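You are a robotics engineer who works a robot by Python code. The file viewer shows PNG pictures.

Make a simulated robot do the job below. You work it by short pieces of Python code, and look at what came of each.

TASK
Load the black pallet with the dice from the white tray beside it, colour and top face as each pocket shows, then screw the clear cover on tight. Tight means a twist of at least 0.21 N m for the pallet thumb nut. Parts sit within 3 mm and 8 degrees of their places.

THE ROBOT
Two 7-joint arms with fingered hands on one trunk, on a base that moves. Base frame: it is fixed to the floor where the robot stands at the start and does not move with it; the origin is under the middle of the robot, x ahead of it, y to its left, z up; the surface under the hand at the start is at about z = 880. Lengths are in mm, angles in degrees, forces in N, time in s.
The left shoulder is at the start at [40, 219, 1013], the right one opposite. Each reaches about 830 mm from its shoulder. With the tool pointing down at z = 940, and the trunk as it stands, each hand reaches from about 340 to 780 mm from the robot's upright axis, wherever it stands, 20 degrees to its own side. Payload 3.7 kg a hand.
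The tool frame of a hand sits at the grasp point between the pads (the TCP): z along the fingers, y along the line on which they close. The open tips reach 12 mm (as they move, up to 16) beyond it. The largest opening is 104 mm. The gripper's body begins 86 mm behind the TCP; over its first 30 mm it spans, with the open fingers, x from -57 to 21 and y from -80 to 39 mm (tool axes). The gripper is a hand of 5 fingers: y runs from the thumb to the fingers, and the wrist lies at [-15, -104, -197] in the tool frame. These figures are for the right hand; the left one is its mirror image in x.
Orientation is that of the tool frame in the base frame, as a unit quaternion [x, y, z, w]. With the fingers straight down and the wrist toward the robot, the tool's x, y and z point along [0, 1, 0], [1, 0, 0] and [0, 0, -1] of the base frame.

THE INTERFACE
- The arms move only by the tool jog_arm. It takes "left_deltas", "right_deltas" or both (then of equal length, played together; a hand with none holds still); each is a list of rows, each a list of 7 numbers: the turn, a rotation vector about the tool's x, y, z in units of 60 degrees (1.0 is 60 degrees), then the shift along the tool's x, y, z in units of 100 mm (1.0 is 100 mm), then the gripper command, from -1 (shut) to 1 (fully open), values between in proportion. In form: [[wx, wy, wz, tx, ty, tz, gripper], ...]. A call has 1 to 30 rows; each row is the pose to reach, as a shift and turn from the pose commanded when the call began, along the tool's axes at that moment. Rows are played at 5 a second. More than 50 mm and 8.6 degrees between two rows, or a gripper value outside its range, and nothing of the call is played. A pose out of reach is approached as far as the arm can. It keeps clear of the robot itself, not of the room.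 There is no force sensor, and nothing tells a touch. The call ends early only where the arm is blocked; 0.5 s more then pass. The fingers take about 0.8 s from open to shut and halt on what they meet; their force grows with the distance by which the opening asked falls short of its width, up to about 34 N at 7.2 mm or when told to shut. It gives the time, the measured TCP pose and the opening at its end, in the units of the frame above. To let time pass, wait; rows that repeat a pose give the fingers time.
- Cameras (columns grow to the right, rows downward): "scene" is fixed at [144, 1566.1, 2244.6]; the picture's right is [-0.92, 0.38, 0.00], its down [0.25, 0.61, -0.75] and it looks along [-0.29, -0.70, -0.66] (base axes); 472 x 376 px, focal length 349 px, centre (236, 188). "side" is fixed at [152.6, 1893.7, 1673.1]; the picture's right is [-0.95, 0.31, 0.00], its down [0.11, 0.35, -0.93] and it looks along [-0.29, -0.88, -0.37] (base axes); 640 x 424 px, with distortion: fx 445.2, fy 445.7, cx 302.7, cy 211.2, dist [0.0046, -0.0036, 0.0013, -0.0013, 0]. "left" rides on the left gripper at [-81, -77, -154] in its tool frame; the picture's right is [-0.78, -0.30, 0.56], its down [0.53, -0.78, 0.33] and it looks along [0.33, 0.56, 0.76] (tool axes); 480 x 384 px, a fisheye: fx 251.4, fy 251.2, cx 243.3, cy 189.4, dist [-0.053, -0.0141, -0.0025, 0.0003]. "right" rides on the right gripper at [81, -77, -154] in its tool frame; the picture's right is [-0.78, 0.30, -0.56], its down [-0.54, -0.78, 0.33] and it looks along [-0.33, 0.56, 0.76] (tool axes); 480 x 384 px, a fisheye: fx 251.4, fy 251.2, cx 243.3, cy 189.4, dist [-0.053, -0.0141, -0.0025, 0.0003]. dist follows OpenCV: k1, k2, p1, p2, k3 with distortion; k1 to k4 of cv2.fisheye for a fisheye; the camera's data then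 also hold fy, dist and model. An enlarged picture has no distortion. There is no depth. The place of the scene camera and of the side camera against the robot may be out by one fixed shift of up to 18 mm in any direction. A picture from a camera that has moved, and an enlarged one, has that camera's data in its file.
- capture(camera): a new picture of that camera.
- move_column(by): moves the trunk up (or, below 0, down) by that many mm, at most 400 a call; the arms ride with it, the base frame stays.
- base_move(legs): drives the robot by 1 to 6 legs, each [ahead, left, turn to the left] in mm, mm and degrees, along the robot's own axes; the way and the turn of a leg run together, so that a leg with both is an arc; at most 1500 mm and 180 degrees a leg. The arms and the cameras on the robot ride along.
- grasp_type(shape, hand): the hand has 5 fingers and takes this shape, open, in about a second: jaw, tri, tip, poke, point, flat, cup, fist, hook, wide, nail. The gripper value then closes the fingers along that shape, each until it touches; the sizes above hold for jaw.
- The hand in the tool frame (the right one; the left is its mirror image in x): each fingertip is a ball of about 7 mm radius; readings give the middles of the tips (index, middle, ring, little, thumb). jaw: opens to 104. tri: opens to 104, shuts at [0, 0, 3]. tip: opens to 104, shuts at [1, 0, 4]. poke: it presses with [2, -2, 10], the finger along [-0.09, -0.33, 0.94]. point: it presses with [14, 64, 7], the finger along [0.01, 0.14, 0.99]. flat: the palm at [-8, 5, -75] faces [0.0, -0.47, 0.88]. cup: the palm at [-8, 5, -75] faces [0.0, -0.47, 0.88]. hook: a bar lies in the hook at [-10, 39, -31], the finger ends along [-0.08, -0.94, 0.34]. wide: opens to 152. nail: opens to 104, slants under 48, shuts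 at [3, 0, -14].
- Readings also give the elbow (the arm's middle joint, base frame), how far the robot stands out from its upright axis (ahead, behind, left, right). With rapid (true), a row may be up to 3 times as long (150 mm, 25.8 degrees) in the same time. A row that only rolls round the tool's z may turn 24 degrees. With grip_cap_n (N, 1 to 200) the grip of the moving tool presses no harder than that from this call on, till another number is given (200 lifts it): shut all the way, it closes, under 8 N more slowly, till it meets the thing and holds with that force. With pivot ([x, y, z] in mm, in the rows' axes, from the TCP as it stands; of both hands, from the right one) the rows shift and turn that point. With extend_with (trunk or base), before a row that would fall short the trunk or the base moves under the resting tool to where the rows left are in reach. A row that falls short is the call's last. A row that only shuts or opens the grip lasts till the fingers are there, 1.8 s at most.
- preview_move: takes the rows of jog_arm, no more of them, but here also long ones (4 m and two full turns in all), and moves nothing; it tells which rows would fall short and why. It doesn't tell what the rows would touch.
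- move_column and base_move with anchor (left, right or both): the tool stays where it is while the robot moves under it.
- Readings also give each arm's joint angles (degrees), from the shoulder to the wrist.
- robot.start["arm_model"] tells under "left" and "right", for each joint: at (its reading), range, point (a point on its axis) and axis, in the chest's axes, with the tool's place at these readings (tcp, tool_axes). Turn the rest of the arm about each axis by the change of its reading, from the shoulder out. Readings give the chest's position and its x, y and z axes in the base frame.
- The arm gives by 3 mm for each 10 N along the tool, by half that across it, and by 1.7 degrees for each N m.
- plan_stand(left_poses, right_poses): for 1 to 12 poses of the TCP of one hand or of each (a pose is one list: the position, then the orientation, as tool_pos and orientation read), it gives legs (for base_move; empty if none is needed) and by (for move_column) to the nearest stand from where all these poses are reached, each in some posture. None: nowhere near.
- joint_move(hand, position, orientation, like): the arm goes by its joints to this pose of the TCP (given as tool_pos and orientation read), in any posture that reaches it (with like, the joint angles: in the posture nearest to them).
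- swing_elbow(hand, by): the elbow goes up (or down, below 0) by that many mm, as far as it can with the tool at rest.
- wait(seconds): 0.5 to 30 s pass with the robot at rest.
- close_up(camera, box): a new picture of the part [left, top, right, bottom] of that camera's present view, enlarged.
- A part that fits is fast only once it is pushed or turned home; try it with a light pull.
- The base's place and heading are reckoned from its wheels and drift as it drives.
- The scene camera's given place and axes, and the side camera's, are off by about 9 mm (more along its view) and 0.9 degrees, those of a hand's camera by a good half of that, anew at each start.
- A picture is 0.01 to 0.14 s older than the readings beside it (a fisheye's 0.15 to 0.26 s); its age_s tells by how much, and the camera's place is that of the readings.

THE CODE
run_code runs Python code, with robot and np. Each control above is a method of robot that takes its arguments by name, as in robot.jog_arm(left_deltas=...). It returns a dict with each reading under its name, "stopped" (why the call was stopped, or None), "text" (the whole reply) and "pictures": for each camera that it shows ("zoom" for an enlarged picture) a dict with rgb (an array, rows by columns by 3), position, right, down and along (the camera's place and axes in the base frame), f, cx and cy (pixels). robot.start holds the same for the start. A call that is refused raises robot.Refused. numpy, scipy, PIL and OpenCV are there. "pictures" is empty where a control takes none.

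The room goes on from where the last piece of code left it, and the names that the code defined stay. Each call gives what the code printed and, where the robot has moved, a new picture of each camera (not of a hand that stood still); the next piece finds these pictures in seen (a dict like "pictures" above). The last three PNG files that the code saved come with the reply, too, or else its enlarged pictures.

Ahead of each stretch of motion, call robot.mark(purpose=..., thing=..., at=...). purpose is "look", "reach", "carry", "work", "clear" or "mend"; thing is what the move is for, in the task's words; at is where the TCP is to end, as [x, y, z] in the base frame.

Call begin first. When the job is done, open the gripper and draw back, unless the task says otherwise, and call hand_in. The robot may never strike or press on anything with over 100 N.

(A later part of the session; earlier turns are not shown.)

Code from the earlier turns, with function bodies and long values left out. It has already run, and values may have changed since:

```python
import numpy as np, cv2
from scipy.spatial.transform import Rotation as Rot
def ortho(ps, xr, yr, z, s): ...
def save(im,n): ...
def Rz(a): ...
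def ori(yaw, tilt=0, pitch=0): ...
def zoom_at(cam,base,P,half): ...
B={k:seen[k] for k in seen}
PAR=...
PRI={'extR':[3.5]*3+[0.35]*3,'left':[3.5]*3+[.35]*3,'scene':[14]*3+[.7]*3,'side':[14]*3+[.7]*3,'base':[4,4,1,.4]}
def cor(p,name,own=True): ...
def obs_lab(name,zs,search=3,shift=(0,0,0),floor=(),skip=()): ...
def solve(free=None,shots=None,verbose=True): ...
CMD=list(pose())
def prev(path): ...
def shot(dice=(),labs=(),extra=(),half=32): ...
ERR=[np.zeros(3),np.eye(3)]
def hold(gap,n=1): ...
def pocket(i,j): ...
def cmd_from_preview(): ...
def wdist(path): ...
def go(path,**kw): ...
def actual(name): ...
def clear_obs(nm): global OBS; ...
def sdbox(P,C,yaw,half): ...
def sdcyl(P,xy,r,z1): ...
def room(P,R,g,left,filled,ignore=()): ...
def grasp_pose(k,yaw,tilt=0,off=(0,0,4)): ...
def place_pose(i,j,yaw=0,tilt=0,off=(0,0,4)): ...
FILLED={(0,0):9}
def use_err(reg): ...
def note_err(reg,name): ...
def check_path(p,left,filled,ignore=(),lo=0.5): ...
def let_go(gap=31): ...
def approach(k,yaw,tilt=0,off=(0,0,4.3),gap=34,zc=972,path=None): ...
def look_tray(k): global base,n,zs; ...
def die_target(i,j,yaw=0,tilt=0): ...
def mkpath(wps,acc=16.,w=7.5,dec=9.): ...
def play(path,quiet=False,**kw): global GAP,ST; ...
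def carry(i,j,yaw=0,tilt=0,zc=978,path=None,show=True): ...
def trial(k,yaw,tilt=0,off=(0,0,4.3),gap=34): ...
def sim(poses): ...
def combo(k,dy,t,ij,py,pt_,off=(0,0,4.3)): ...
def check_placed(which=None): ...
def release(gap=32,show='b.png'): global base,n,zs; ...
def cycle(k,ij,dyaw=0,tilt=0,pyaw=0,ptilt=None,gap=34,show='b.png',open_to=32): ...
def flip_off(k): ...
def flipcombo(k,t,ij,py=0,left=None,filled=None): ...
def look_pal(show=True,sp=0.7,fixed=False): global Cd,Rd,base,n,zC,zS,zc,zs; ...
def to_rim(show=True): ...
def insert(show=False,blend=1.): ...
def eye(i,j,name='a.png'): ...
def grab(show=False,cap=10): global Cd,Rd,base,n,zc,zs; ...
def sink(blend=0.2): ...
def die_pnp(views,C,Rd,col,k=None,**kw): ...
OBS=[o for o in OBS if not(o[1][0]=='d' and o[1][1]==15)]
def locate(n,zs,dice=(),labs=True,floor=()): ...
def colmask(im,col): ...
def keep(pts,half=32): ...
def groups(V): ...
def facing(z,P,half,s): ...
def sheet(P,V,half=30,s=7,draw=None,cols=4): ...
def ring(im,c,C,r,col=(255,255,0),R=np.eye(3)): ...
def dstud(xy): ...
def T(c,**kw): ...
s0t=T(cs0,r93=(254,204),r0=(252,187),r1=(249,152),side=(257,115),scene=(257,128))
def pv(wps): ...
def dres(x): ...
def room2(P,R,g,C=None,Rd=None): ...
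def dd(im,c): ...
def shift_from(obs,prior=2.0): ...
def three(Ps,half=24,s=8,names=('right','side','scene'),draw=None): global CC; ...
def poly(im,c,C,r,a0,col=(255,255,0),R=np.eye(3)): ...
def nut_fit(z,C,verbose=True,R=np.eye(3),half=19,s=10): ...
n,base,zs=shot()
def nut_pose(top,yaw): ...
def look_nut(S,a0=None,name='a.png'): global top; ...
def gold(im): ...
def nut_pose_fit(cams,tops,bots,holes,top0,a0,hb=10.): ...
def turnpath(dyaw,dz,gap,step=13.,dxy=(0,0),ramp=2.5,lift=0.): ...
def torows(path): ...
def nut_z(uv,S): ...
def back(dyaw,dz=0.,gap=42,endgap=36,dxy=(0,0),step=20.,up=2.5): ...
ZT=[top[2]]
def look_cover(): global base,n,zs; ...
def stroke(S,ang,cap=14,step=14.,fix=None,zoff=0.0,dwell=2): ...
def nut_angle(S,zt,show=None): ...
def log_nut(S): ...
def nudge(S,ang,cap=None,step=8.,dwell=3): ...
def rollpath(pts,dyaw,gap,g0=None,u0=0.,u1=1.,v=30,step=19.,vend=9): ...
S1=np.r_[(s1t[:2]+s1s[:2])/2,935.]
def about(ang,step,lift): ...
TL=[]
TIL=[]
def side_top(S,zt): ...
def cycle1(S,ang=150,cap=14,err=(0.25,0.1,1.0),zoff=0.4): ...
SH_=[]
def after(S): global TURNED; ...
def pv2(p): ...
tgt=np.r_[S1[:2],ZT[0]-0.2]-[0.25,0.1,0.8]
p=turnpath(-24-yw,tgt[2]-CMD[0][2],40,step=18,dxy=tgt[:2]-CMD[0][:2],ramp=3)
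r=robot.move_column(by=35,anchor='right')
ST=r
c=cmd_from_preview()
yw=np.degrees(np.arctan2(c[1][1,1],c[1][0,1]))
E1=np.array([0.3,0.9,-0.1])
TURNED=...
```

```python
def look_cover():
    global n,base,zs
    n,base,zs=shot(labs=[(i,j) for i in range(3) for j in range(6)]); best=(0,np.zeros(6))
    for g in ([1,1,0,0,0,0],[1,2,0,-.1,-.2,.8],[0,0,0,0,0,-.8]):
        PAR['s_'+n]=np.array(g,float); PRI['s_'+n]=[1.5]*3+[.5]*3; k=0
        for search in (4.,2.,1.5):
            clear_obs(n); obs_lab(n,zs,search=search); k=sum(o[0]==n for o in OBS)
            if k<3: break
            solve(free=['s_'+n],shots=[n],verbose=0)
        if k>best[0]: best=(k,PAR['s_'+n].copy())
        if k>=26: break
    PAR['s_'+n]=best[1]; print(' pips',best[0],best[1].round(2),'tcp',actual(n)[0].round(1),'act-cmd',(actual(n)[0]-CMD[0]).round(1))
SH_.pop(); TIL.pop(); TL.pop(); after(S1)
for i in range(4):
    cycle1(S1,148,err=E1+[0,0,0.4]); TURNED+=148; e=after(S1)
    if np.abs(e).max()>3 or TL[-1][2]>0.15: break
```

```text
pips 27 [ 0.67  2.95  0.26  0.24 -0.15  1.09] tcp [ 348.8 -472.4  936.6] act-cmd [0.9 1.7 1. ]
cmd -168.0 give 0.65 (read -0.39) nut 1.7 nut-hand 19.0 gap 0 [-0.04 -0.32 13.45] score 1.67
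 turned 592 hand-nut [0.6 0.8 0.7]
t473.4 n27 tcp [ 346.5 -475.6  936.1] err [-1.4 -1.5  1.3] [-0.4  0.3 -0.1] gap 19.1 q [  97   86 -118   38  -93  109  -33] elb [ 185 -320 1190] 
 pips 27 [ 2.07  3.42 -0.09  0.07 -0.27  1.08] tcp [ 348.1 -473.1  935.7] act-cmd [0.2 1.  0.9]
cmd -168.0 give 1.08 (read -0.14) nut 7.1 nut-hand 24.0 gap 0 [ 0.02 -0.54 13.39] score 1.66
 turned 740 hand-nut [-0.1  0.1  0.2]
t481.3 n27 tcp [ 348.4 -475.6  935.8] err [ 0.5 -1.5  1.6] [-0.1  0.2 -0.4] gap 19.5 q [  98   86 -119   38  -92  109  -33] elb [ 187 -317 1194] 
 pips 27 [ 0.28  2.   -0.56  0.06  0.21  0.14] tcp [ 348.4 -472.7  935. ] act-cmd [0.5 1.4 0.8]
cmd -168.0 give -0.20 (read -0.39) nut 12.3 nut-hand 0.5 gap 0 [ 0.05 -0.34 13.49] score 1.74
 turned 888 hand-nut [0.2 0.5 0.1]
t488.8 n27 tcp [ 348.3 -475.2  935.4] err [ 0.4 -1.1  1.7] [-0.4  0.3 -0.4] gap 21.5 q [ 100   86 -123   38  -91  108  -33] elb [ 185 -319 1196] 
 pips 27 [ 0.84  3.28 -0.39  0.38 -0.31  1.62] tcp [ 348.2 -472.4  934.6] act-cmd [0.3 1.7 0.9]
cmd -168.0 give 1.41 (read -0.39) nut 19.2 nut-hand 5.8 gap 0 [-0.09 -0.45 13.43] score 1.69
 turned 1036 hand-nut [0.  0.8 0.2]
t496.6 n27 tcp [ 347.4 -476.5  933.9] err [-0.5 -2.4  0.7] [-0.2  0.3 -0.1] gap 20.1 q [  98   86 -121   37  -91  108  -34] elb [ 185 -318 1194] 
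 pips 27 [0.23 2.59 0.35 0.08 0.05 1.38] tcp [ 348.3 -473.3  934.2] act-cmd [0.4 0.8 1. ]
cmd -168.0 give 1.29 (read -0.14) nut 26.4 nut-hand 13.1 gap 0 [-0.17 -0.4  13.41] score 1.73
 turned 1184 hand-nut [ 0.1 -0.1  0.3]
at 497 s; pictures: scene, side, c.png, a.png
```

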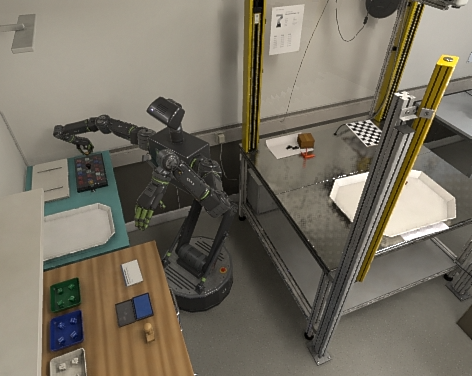

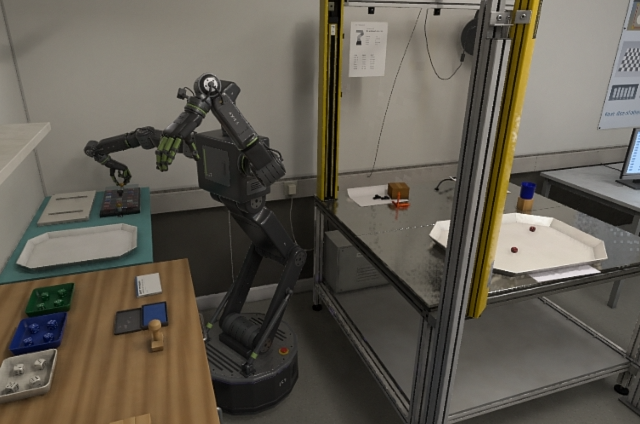

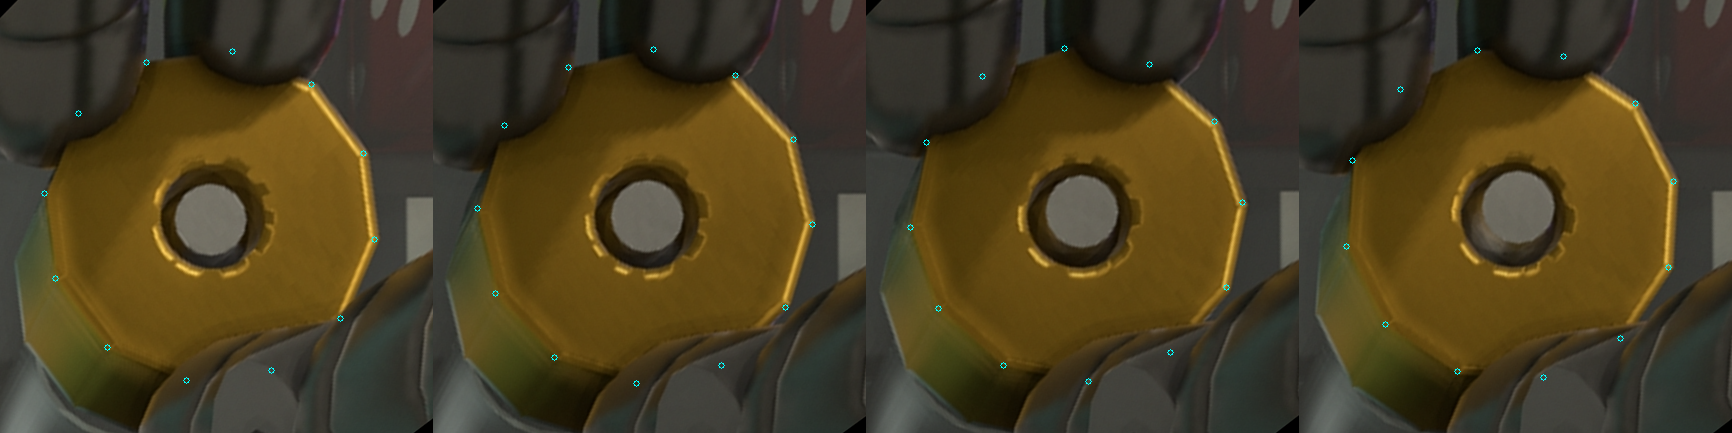

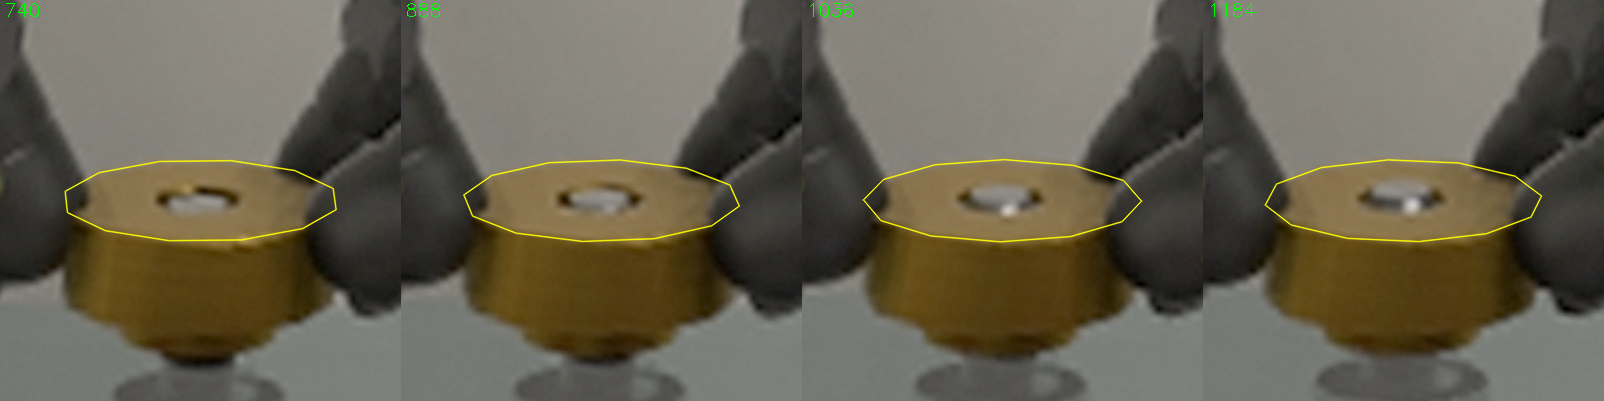

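```python
for i in range(2):
    cycle1(S1,148,err=np.array([0.3,1.0,0.8]),zoff=0.5); TURNED+=148; e=after(S1)
    if np.abs(e).max()>3 or TL[-1][2]>0.15: break
print(ZT)
```

```text
t504.3 n27 tcp [ 347.5 -476.8  933.4] err [-0.4 -2.6  1.3] [-0.2  0.1 -0.3] gap 21.8 q [  94   86 -118   37  -91  108  -34] elb [ 189 -316 1196] 
 pips 26 [ 0.66  2.89 -0.86 -0.04 -0.18 -0.13] tcp [ 349.  -473.   932.9] act-cmd [1.1 1.2 0.8]
cmd -168.0 give -0.34 (read -0.30) nut 0.4 nut-hand 18.8 gap 0 [-0.13 -0.35 13.47] score 1.75
 turned 1332 hand-nut [ 0.8  0.2 -0.5]
t511.8 n27 tcp [ 347.6 -476.4  933.1] err [-0.3 -2.2  1.5] [-0.3  0.4 -0.2] gap 21.5 q [  96   86 -119   37  -91  108  -33] elb [ 186 -318 1194] 
 pips 27 [ 1.3   3.09 -0.3   0.06 -0.18  2.47] tcp [ 349.1 -472.6  932.8] act-cmd [1.2 1.6 1.2]
cmd -168.0 give 2.21 (read -0.23) nut 9.6 nut-hand 25.4 gap 0 [-0.14 -0.5  13.47] score 1.83
 turned 1480 hand-nut [ 0.9  0.6 -0.1]
[932.8819444444442]
at 512 s; pictures: scene, side, c.png, a.png
```

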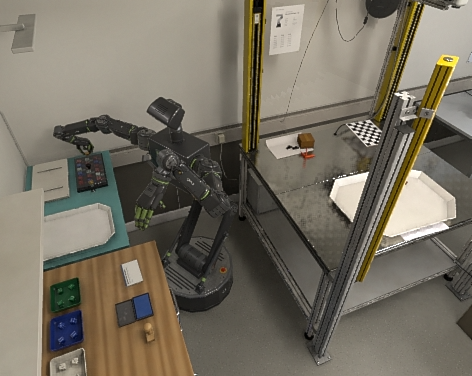

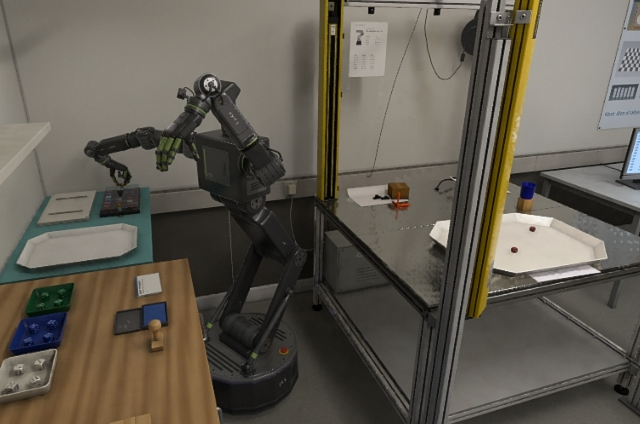

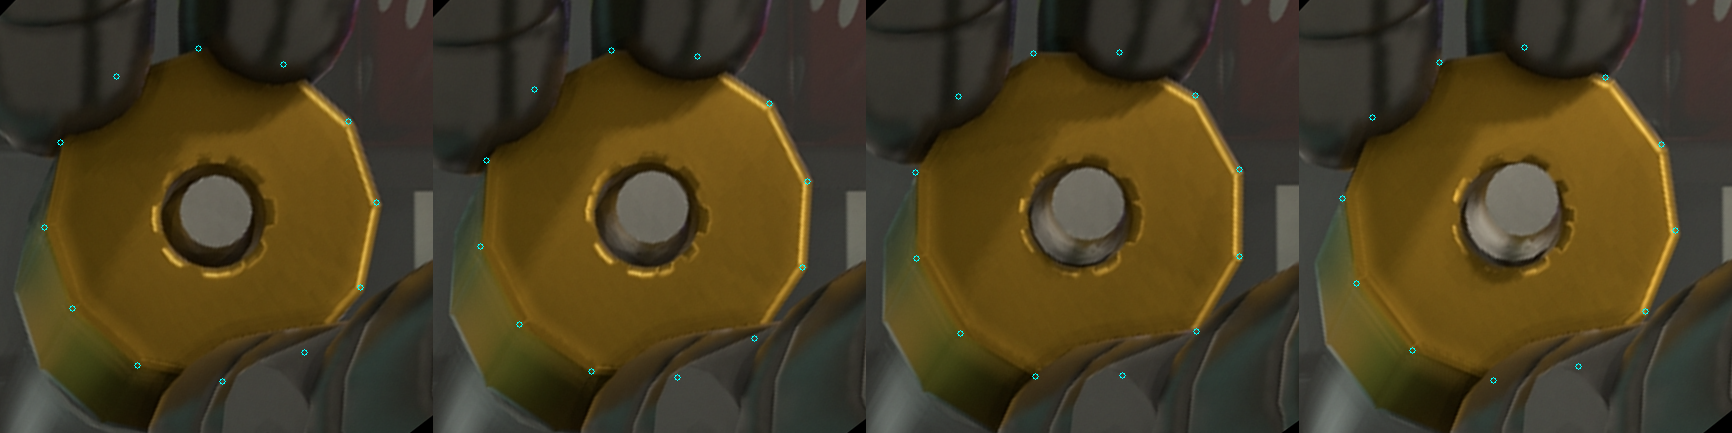

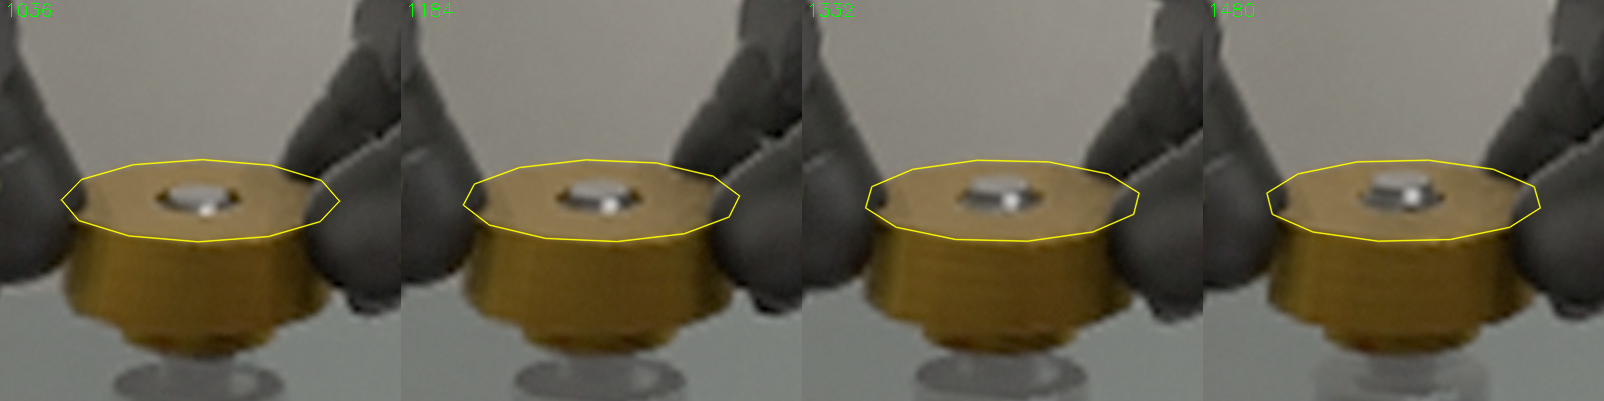

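```python
robot.mark(purpose='work',thing='thumb nut on the far stud, tightened',at=list(map(float,np.r_[S1[:2],931.8])))
ZT[0]=932.8; tgt=np.r_[S1[:2],931.8]-[0.3,1.0,0.5]
p=back(148,dz=tgt[2]-CMD[0][2],dxy=tgt[:2]-CMD[0][:2],gap=40,endgap=35,up=2.); go(p+p[-1:]*2); look_cover(); log_nut(S1)
P,R=actual(n); d=np.r_[S1[:2],931.8]-P; print(d)
go([(CMD[0]+d,CMD[1],32),(CMD[0]+d,CMD[1],0)] if np.linalg.norm(d)>0.8 else hold(0),grip_cap_n=22)
nudge(S1,60,dwell=3,step=10); P,R=actual(n); print('hand from nut axis, tool axes',(R.T@(P-np.r_[S1[:2],932.7])).round(2))
```

```text
t516.3 n14 tcp [ 347.5 -474.1  930.5] err [-0.4  0.1 -0.8] [-0.   0.3 -0.1] gap 35.3 q [ 100  130 -104   88 -104   48 -167] elb [ -38 -378 1166] 
 pips 43 [ 0.3   0.38  0.74  0.05 -0.08 -0.07] tcp [ 348.1 -473.7  932.3] act-cmd [0.2 0.5 1. ]
cmd -20.0 give -0.08 (read -0.11) nut 6.8 nut-hand 26.9 gap 35.0 [-0.02 -0.33 13.56] score 2.83
[ 0.088  0.496 -0.47 ]
t517.4 n1 tcp [ 348.4 -473.4  932.4] err [0.5 0.8 1.1] [-0.1  0.1 -0.1] gap 21.0 q [ 100  130 -104   88 -104   48 -167] elb [ -38 -378 1166] 
t519.7 n11 tcp [ 351.  -473.9  931.6] err [3.1 0.3 0.3] [-0.2 -0.   0.2] gap 18.2 q [ 100  118 -106   93 -133   81  -89] elb [  23 -379 1170] 
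 pips 29 [-0.34  1.16 -0.03  0.03 -0.08 -0.11] tcp [ 350.2 -472.2  931.5] act-cmd [2.2 2.  0.2]
cmd -80.0 give 0.22 (read 0.21) nut 19.6 nut-hand 9.4 gap 0 [-0.08 -0.28 13.56] score 1.97
[[9.2, 14.1, 4.5], [-8.3, 17.6, 3.9], [-25.1, -5.2, -64.9], [-36.7, -5.1, -70.0], [-2.0, -17.4, 2.5]]
hand from nut axis, tool axes [ 2.09 -0.66  1.23]
at 520 s; pictures: scene, right, side, c.png
```

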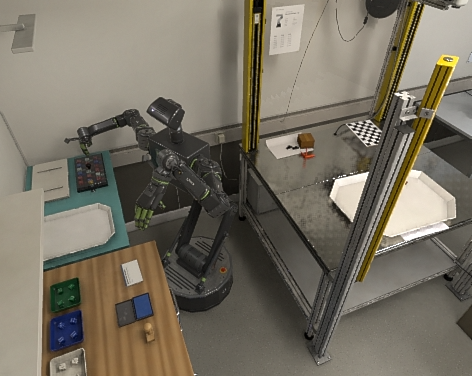

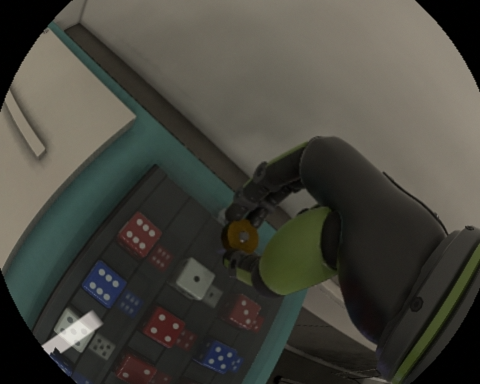

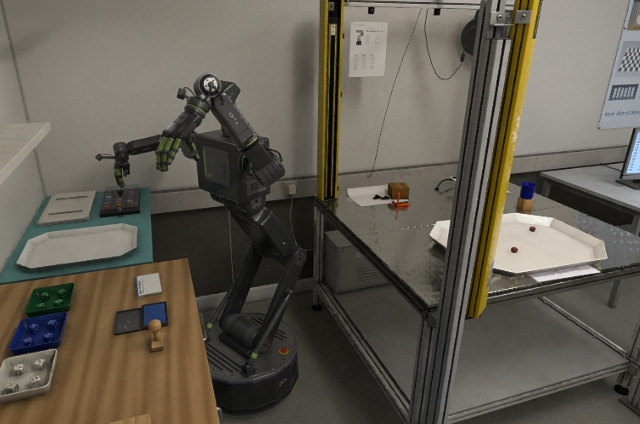

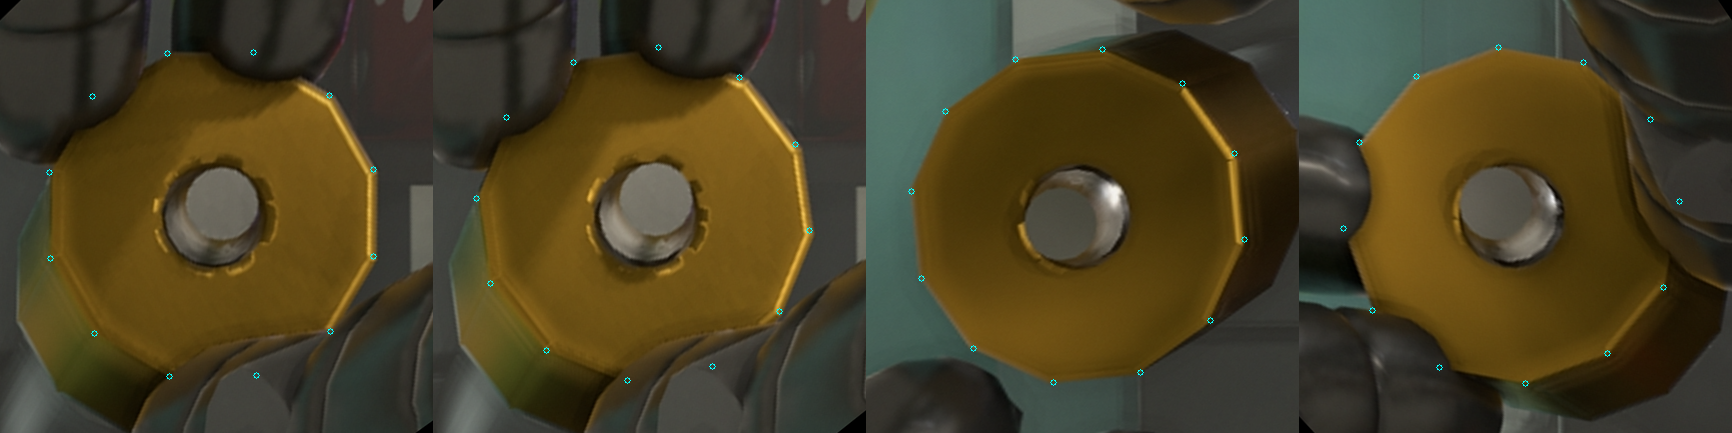

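```python
nudge(S1,25,cap=25,dwell=3); P,R=actual(n); print('hand from nut axis, tool axes',(R.T@(P-np.r_[S1[:2],932.7])).round(2))
```

```text
t521.6 n8 tcp [ 351.2 -474.4  931.6] err [ 3.3 -0.2  0.3] [-0.2 -0.1  0.2] gap 17.3 q [ 104  110 -110   84 -129   95  -69] elb [  66 -373 1173] 
 pips 16 [-0.36  0.45 -0.41  0.02  0.01 -0.08] tcp [ 350.3 -472.3  931.5] act-cmd [2.3 1.9 0.2]
cmd -105.0 give 0.26 (read 0.18) nut 6.5 nut-hand 21.3 gap 0 [-0.04 -0.23 13.54] score 1.94
[[9.2, 14.1, 4.5], [-8.7, 17.3, 4.1], [-25.1, -5.2, -64.9], [-36.7, -5.1, -70.0], [-2.0, -17.4, 2.5]]
hand from nut axis, tool axes [ 1.74 -1.41  1.25]
at 522 s; pictures: scene, right, side, c.png
```

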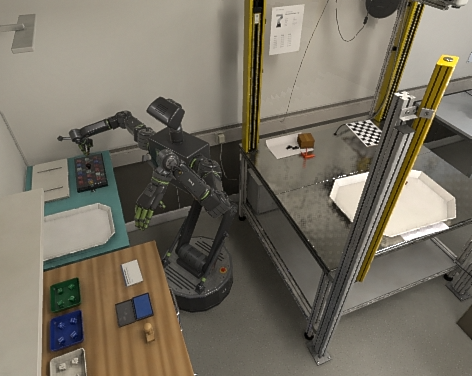

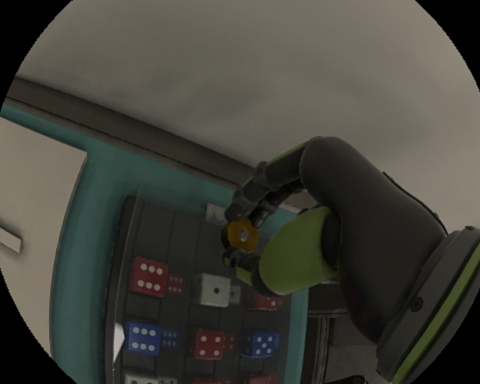

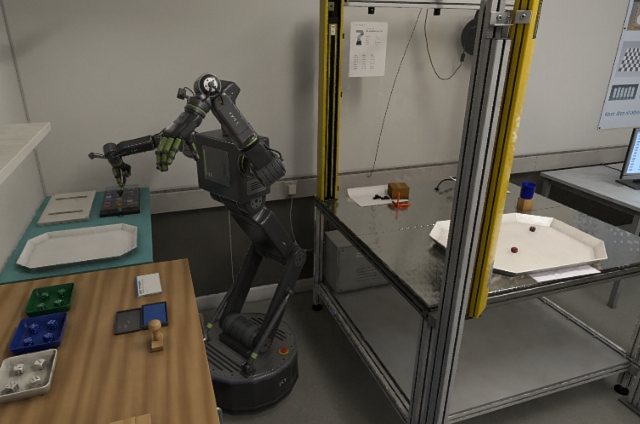

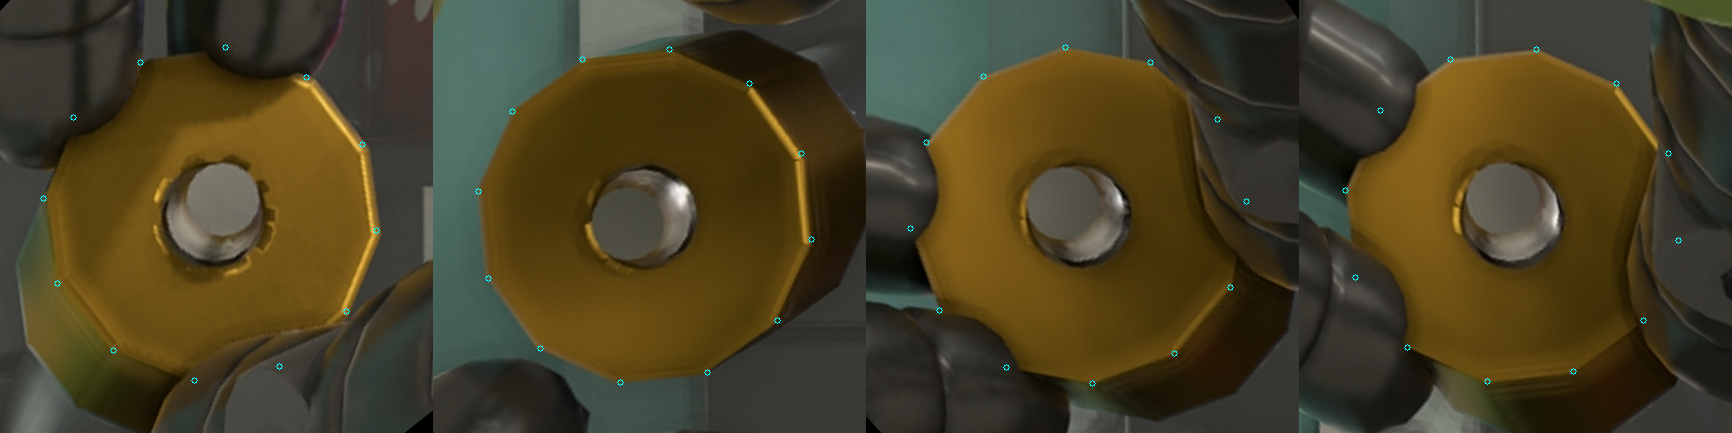

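```python
nudge(S1,25,cap=27,dwell=3); P,R=actual(n); print('hand from nut axis, tool axes',(R.T@(P-np.r_[S1[:2],932.7])).round(2))
```

```text
t523.4 n8 tcp [ 350.2 -476.3  931.3] err [ 2.3 -2.1  0. ] [-0.6 -0.   0.6] gap 16.2 q [ 104  102 -113   70 -119  103  -52] elb [ 115 -360 1179] 
 pips 20 [ 1.12  0.83  0.33 -0.06 -0.1  -0.05] tcp [ 349.9 -473.3  931.7] act-cmd [2.  0.9 0.4]
cmd -130.0 give 0.54 (read 0.63) nut 23.6 nut-hand 3.1 gap 0 [-0.14 -0.45 13.56] score 1.78
[[10.0, 13.8, 4.1], [-6.8, 18.0, 4.3], [-25.1, -5.2, -64.9], [-36.7, -5.1, -70.0], [-3.5, -16.7, 1.9]]
hand from nut axis, tool axes [ 1.33 -1.02  0.96]
at 523 s; pictures: scene, right, side, c.png
```

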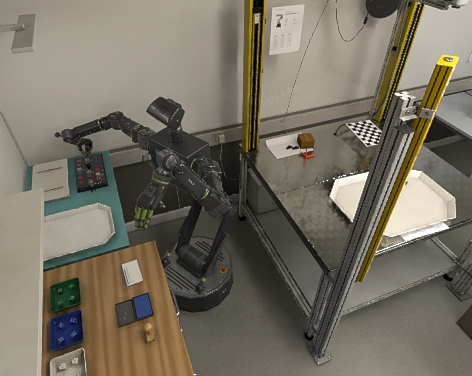

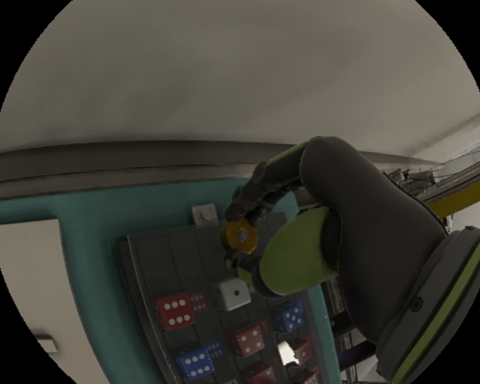

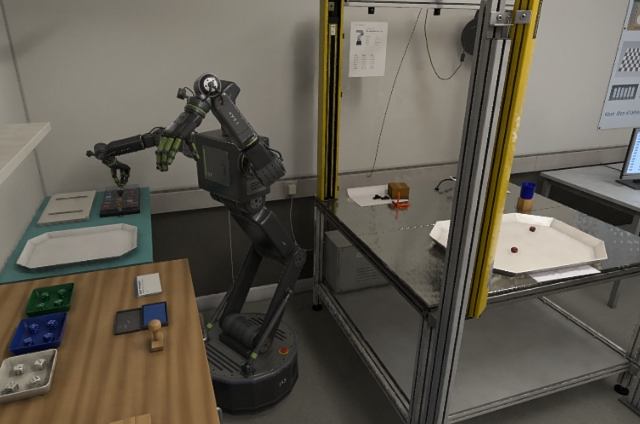

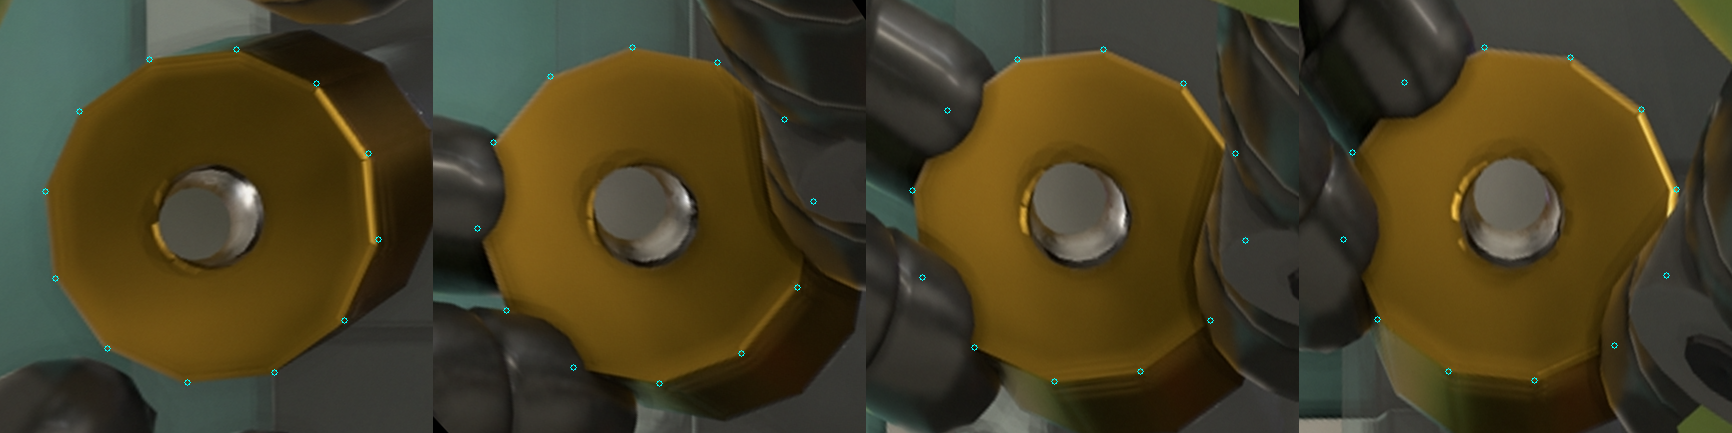

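```python
robot.mark(purpose='clear',thing='thumb nut on the far stud',at=list(map(float,CMD[0])))
PL=actual(n); go(hold(40,2)); look_cover(); log_nut(S1); P,R=actual(n); print('shift under load, tool axes',(R.T@(PL[0]-P)).round(2),Rot.from_matrix(R.T@PL[1]).as_rotvec(degrees=True).round(2))
print('twist held: %.2f N m by pictures, %.2f by readings'%((TL[-2][1]-TL[-1][1])/1.7,(TL[-2][2]-TL[-1][2])/1.7))
for a,b in(('r135','r136'),('r137','r138'),('r139','r140')):
    Pa,Ra=actual(a); Pb,Rb=actual(b); print(a,(Rb.T@(Pa-Pb)).round(2),Rot.from_matrix(Rb.T@Ra).as_rotvec(degrees=True).round(2))
```

```text
t525.3 n2 tcp [ 347.6 -473.2  930.5] err [-0.3  1.  -0.8] [-0.1  0.   0. ] gap 40.9 q [ 104  101 -113   70 -118  104  -52] elb [ 113 -358 1181] 
 pips 19 [ 0.04  1.71 -0.45 -0.02 -0.   -0.1 ] tcp [ 347.8 -471.7  930.5] act-cmd [-0.2  2.5 -0.8]
cmd -130.0 give -0.05 (read 0.01) nut 24.5 nut-hand 4.5 gap 40 [-0.24 -0.38 13.55] score 2.58
shift under load, tool axes [ 2.63 -0.21 -1.29] [-0.4   0.51 -0.6 ]
twist held: 0.35 N m by pictures, 0.36 by readings
r135 [ 3.77 -0.08 -0.04] [-0.02  0.21 -0.3 ]
r137 [-4.33  2.51  0.25] [-0.46 -0.21  2.69]
r139 [1.99 0.41 0.36] [ 0.04  0.16 -0.42]
at 525 s; pictures: scene, right, side, c.png
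```

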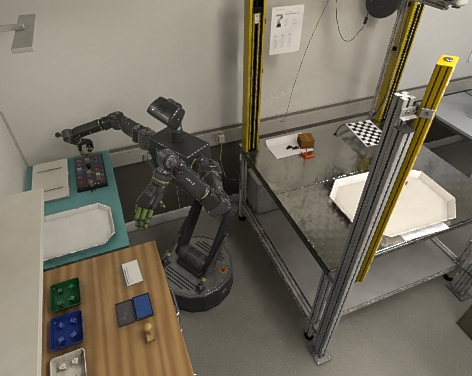

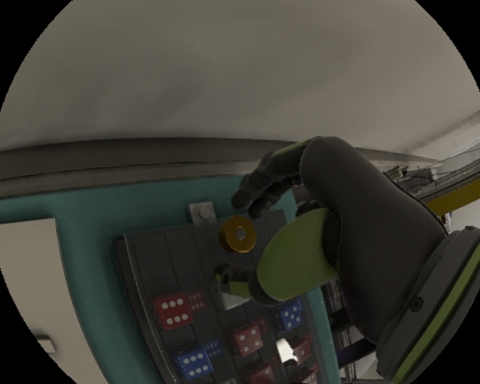

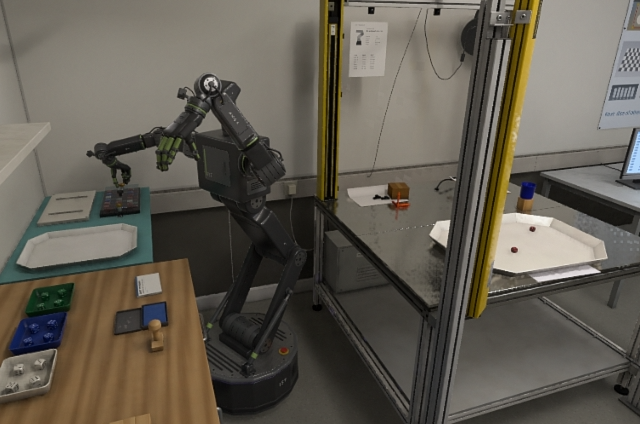

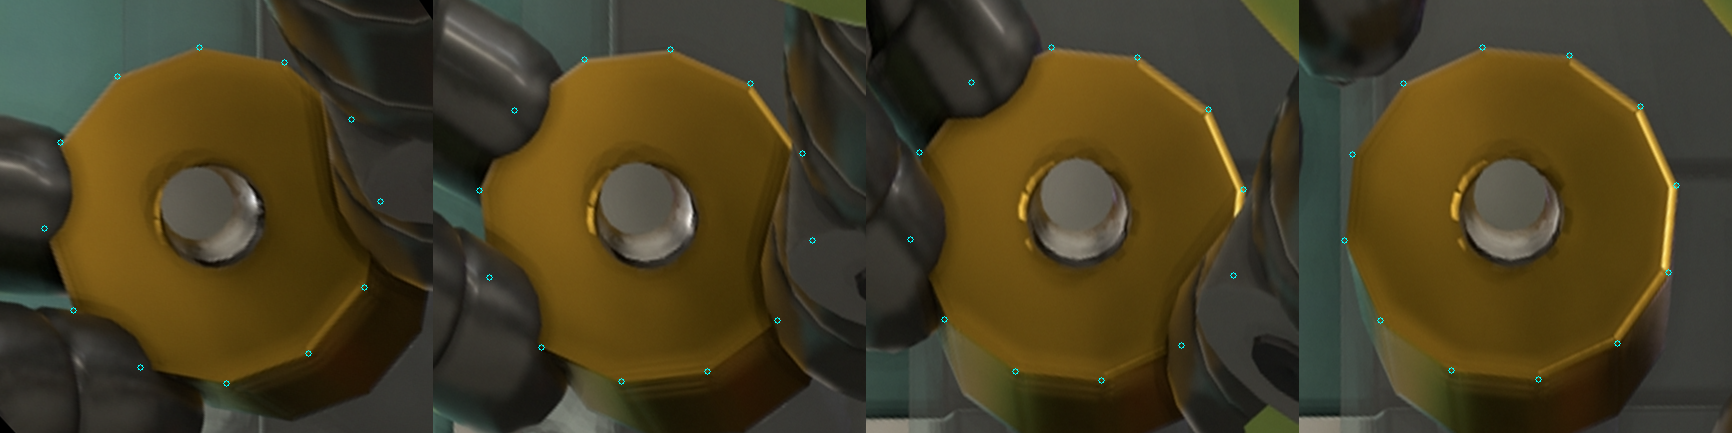

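```python
robot.mark(purpose='work',thing='thumb nut on the far stud, tightened',at=list(map(float,np.r_[S1[:2],931.7])))
d=np.array([0.2,-0.5,0.7]); go([(CMD[0]+d,CMD[1],33),(CMD[0]+d,CMD[1],0)],grip_cap_n=27)
nudge(S1,25,dwell=3); PL=actual(n); print('hand from nut axis, tool axes',(PL[1].T@(PL[0]-np.r_[S1[:2],932.7])).round(2))
robot.mark(purpose='clear',thing='thumb nut on the far stud',at=list(map(float,CMD[0])))
go(hold(40,2)); look_cover(); log_nut(S1); P,R=actual(n); print('shift under load, tool axes',(R.T@(PL[0]-P)).round(2),Rot.from_matrix(R.T@PL[1]).as_rotvec(degrees=True).round(2))
print('twist held: %.2f N m by pictures, %.2f by readings'%((TL[-2][1]-TL[-1][1])/1.7,(TL[-2][2]-TL[-1][2])/1.7))
```

```text
t527.3 n2 tcp [ 346.2 -472.9  931.3] err [-1.9  1.8 -0.7] [-0.1  0.   0. ] gap 17.4 q [ 104  102 -113   70 -118  104  -52] elb [ 113 -357 1181] 
t529.3 n8 tcp [ 349.5 -475.2  933.1] err [ 1.4 -0.5  1.1] [-0.4  0.1  0.3] gap 17.1 q [ 101   92 -117   51 -103  107  -38] elb [ 159 -336 1190] 
 pips 37 [ 1.8   2.03 -0.69  0.   -0.2  -0.18] tcp [ 349.2 -472.9  932.3] act-cmd [1.1 1.8 0.3]
cmd -155.0 give 0.28 (read 0.32) nut 23.6 nut-hand 28.4 gap 0 [ 0.11 -0.53 13.39] score 1.62
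[[9.0, 15.1, 3.4], [-10.6, 17.2, 3.8], [-24.8, -3.9, -64.6], [-37.7, -5.7, -71.1], [-3.5, -16.1, 1.6]]
hand from nut axis, tool axes [ 0.18 -1.05  0.43]
t531.6 n2 tcp [ 349.6 -472.4  933.2] err [1.5 2.3 1.2] [-0.2 -0.1  0.2] gap 40.3 q [ 101   92 -117   51 -103  107  -38] elb [ 159 -336 1190] 
 pips 35 [ 1.3   2.3   0.18  0.03 -0.06 -0.11] tcp [ 349.2 -471.3  934. ] act-cmd [1.  3.4 2. ]
cmd -155.0 give 0.14 (read 0.16) nut 24.1 nut-hand 28.9 gap 40 [-0.12 -0.29 13.52] score 2.54
shift under load, tool axes [1.46 0.58 1.75] [-0.11  0.07 -0.14]
twist held: 0.08 N m by pictures, 0.09 by readings
at 532 s; pictures: scene, right, side, c.png
```

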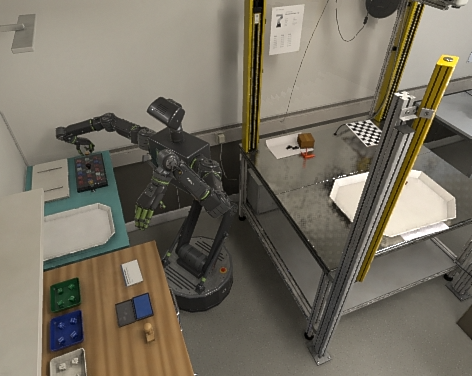

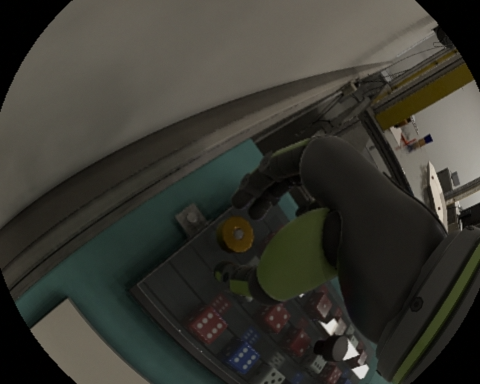

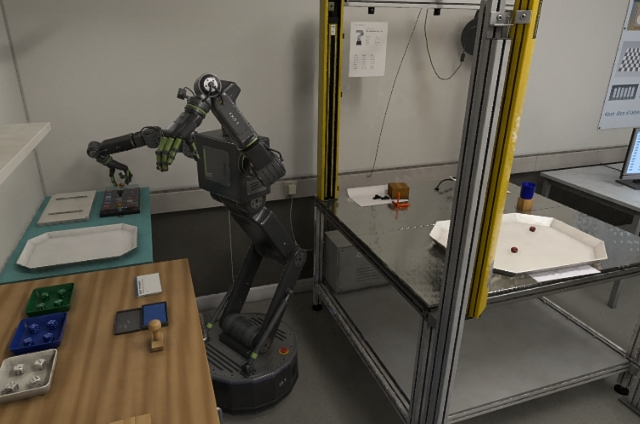

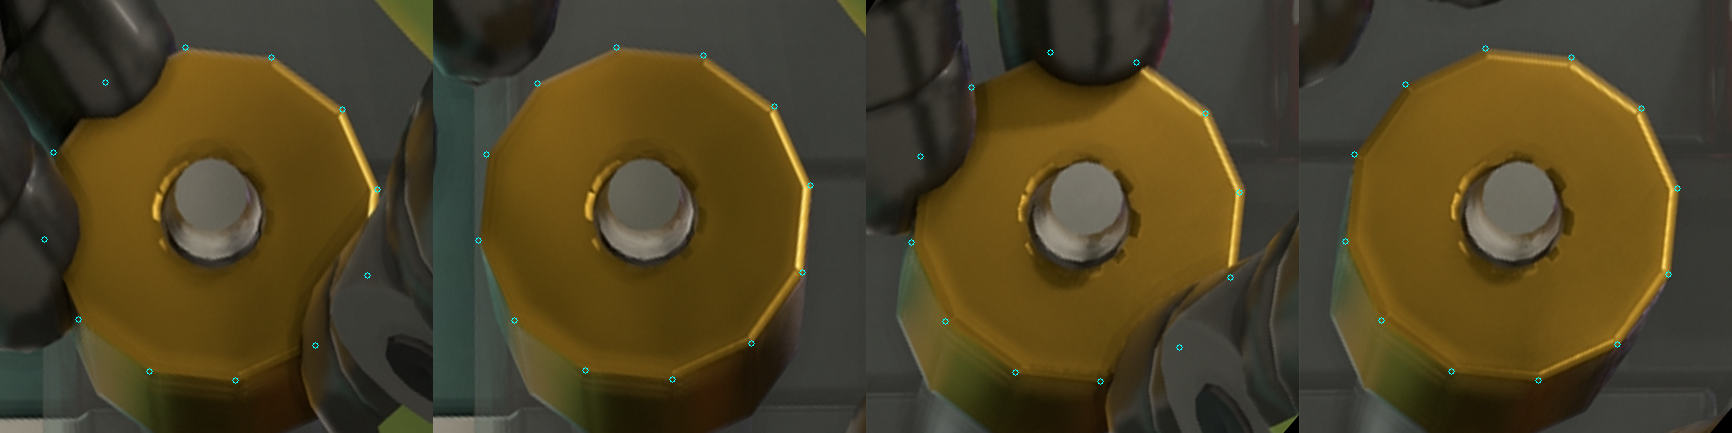

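```python
End=np.array([330,-380,1050.])
p=rollpath([(CMD[0]+[0,0,32],16),(End,0)],85,104,u0=0.04,u1=1.0,step=7.5,v=25,vend=20)
p=[(X,R_,float(np.interp(X[2],[950,1030],[40,104]))) for X,R_,g in p]
print(len(p),prev(p).split('\n')[0],wdist(p).min(),[np.round(x[0]).astype(int).tolist() for x in p])
robot.mark(purpose='clear',thing='covered pallet',at=list(map(float,End)))
go(p)
```

```text
14 every row is in reach 363.3779335010425 [[348, -475, 942], [348, -473, 959], [346, -466, 972], [345, -457, 980], [343, -450, 987], [342, -442, 994], [340, -435, 1000], [339, -427, 1007], [338, -420, 1014], [336, -411, 1022], [334, -402, 1030], [332, -392, 1039], [331, -384, 1046], [330, -380, 1050]]
t534.9 n14 tcp [ 330.4 -380.8 1052.3] err [ 0.4 -0.8  2.3] [-0.2  0.2  0.1] gap 103.4 q [  86  121  -78  114 -122   97  -92] elb [   8 -381 1212]
at 535 s; pictures: scene, right, side
```

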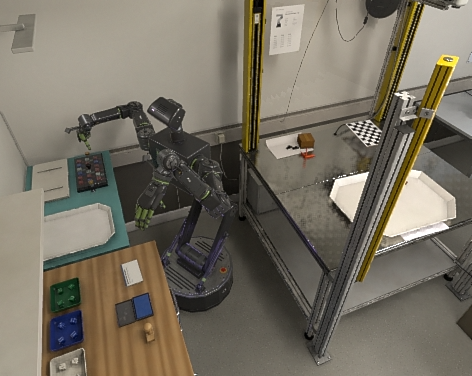

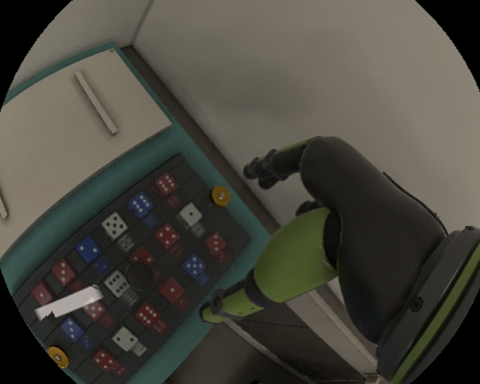

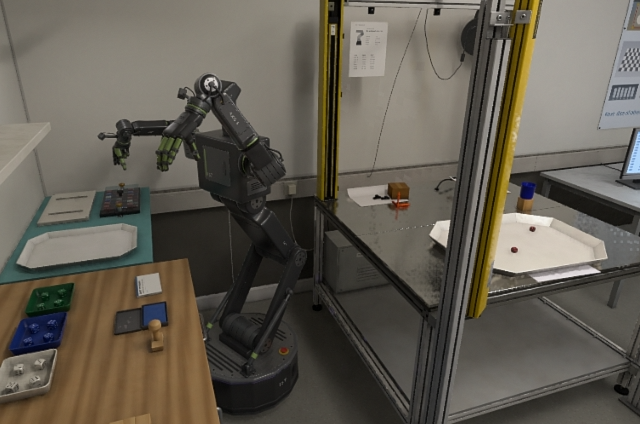

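```python
zs_scene=cor(zoom_at('scene',B['scene'],np.array([347,-321,910]),30),'scene')
def gam(im): return (255*(im/255)**0.7).astype(np.uint8)
a=ortho(zs_scene,(250,445),(-520,-130),914,3).copy()
look_cover(); bc=cor(base,n); Z=[cor(zoom_at('right',bc,np.array([x,y,914.]),48),n) for y in(-200,-280,-360,-440) for x in (320,390)]
b=ortho(Z,(250,445),(-520,-130),914,3).copy()
for im in(a,b):
    for ij in FILLED:
        F2,ya=pocket(*ij); X=F2+np.array([[12,12,0],[12,-12,0],[-12,-12,0],[-12,12,0]])@Rz(ya).T
        cv2.polylines(im,[np.round(np.c_[(-130-X[:,1])*3,(445-X[:,0])*3]).astype(np.int32)],True,(0,255,255),1)
save(gam(np.vstack([a,b])),'a.png')
save(three([np.r_[s0t[:2],926],np.r_[S1[:2],926]],half=24,s=8,draw=lambda im,c,P:(poly(im,c,np.r_[P[:2],932.7],13.9,9.4 if P[1]>-300 else 24.2),ring(im,c,np.r_[P[:2],918.7],7.8,(0,255,255)))),'b.png')
save(cv2.resize(zoom_at('scene',B['scene'],np.array([400,50,900]),70)['rgb'],None,fx=2,fy=2),'c.png')
```

```text
pips 62 [-0.89  0.61  0.42 -0.   -0.04  0.06] tcp [ 330.1 -378.9 1052. ] act-cmd [0.1 1.1 2. ]
at 535 s; pictures: a.png, b.png, c.png
```

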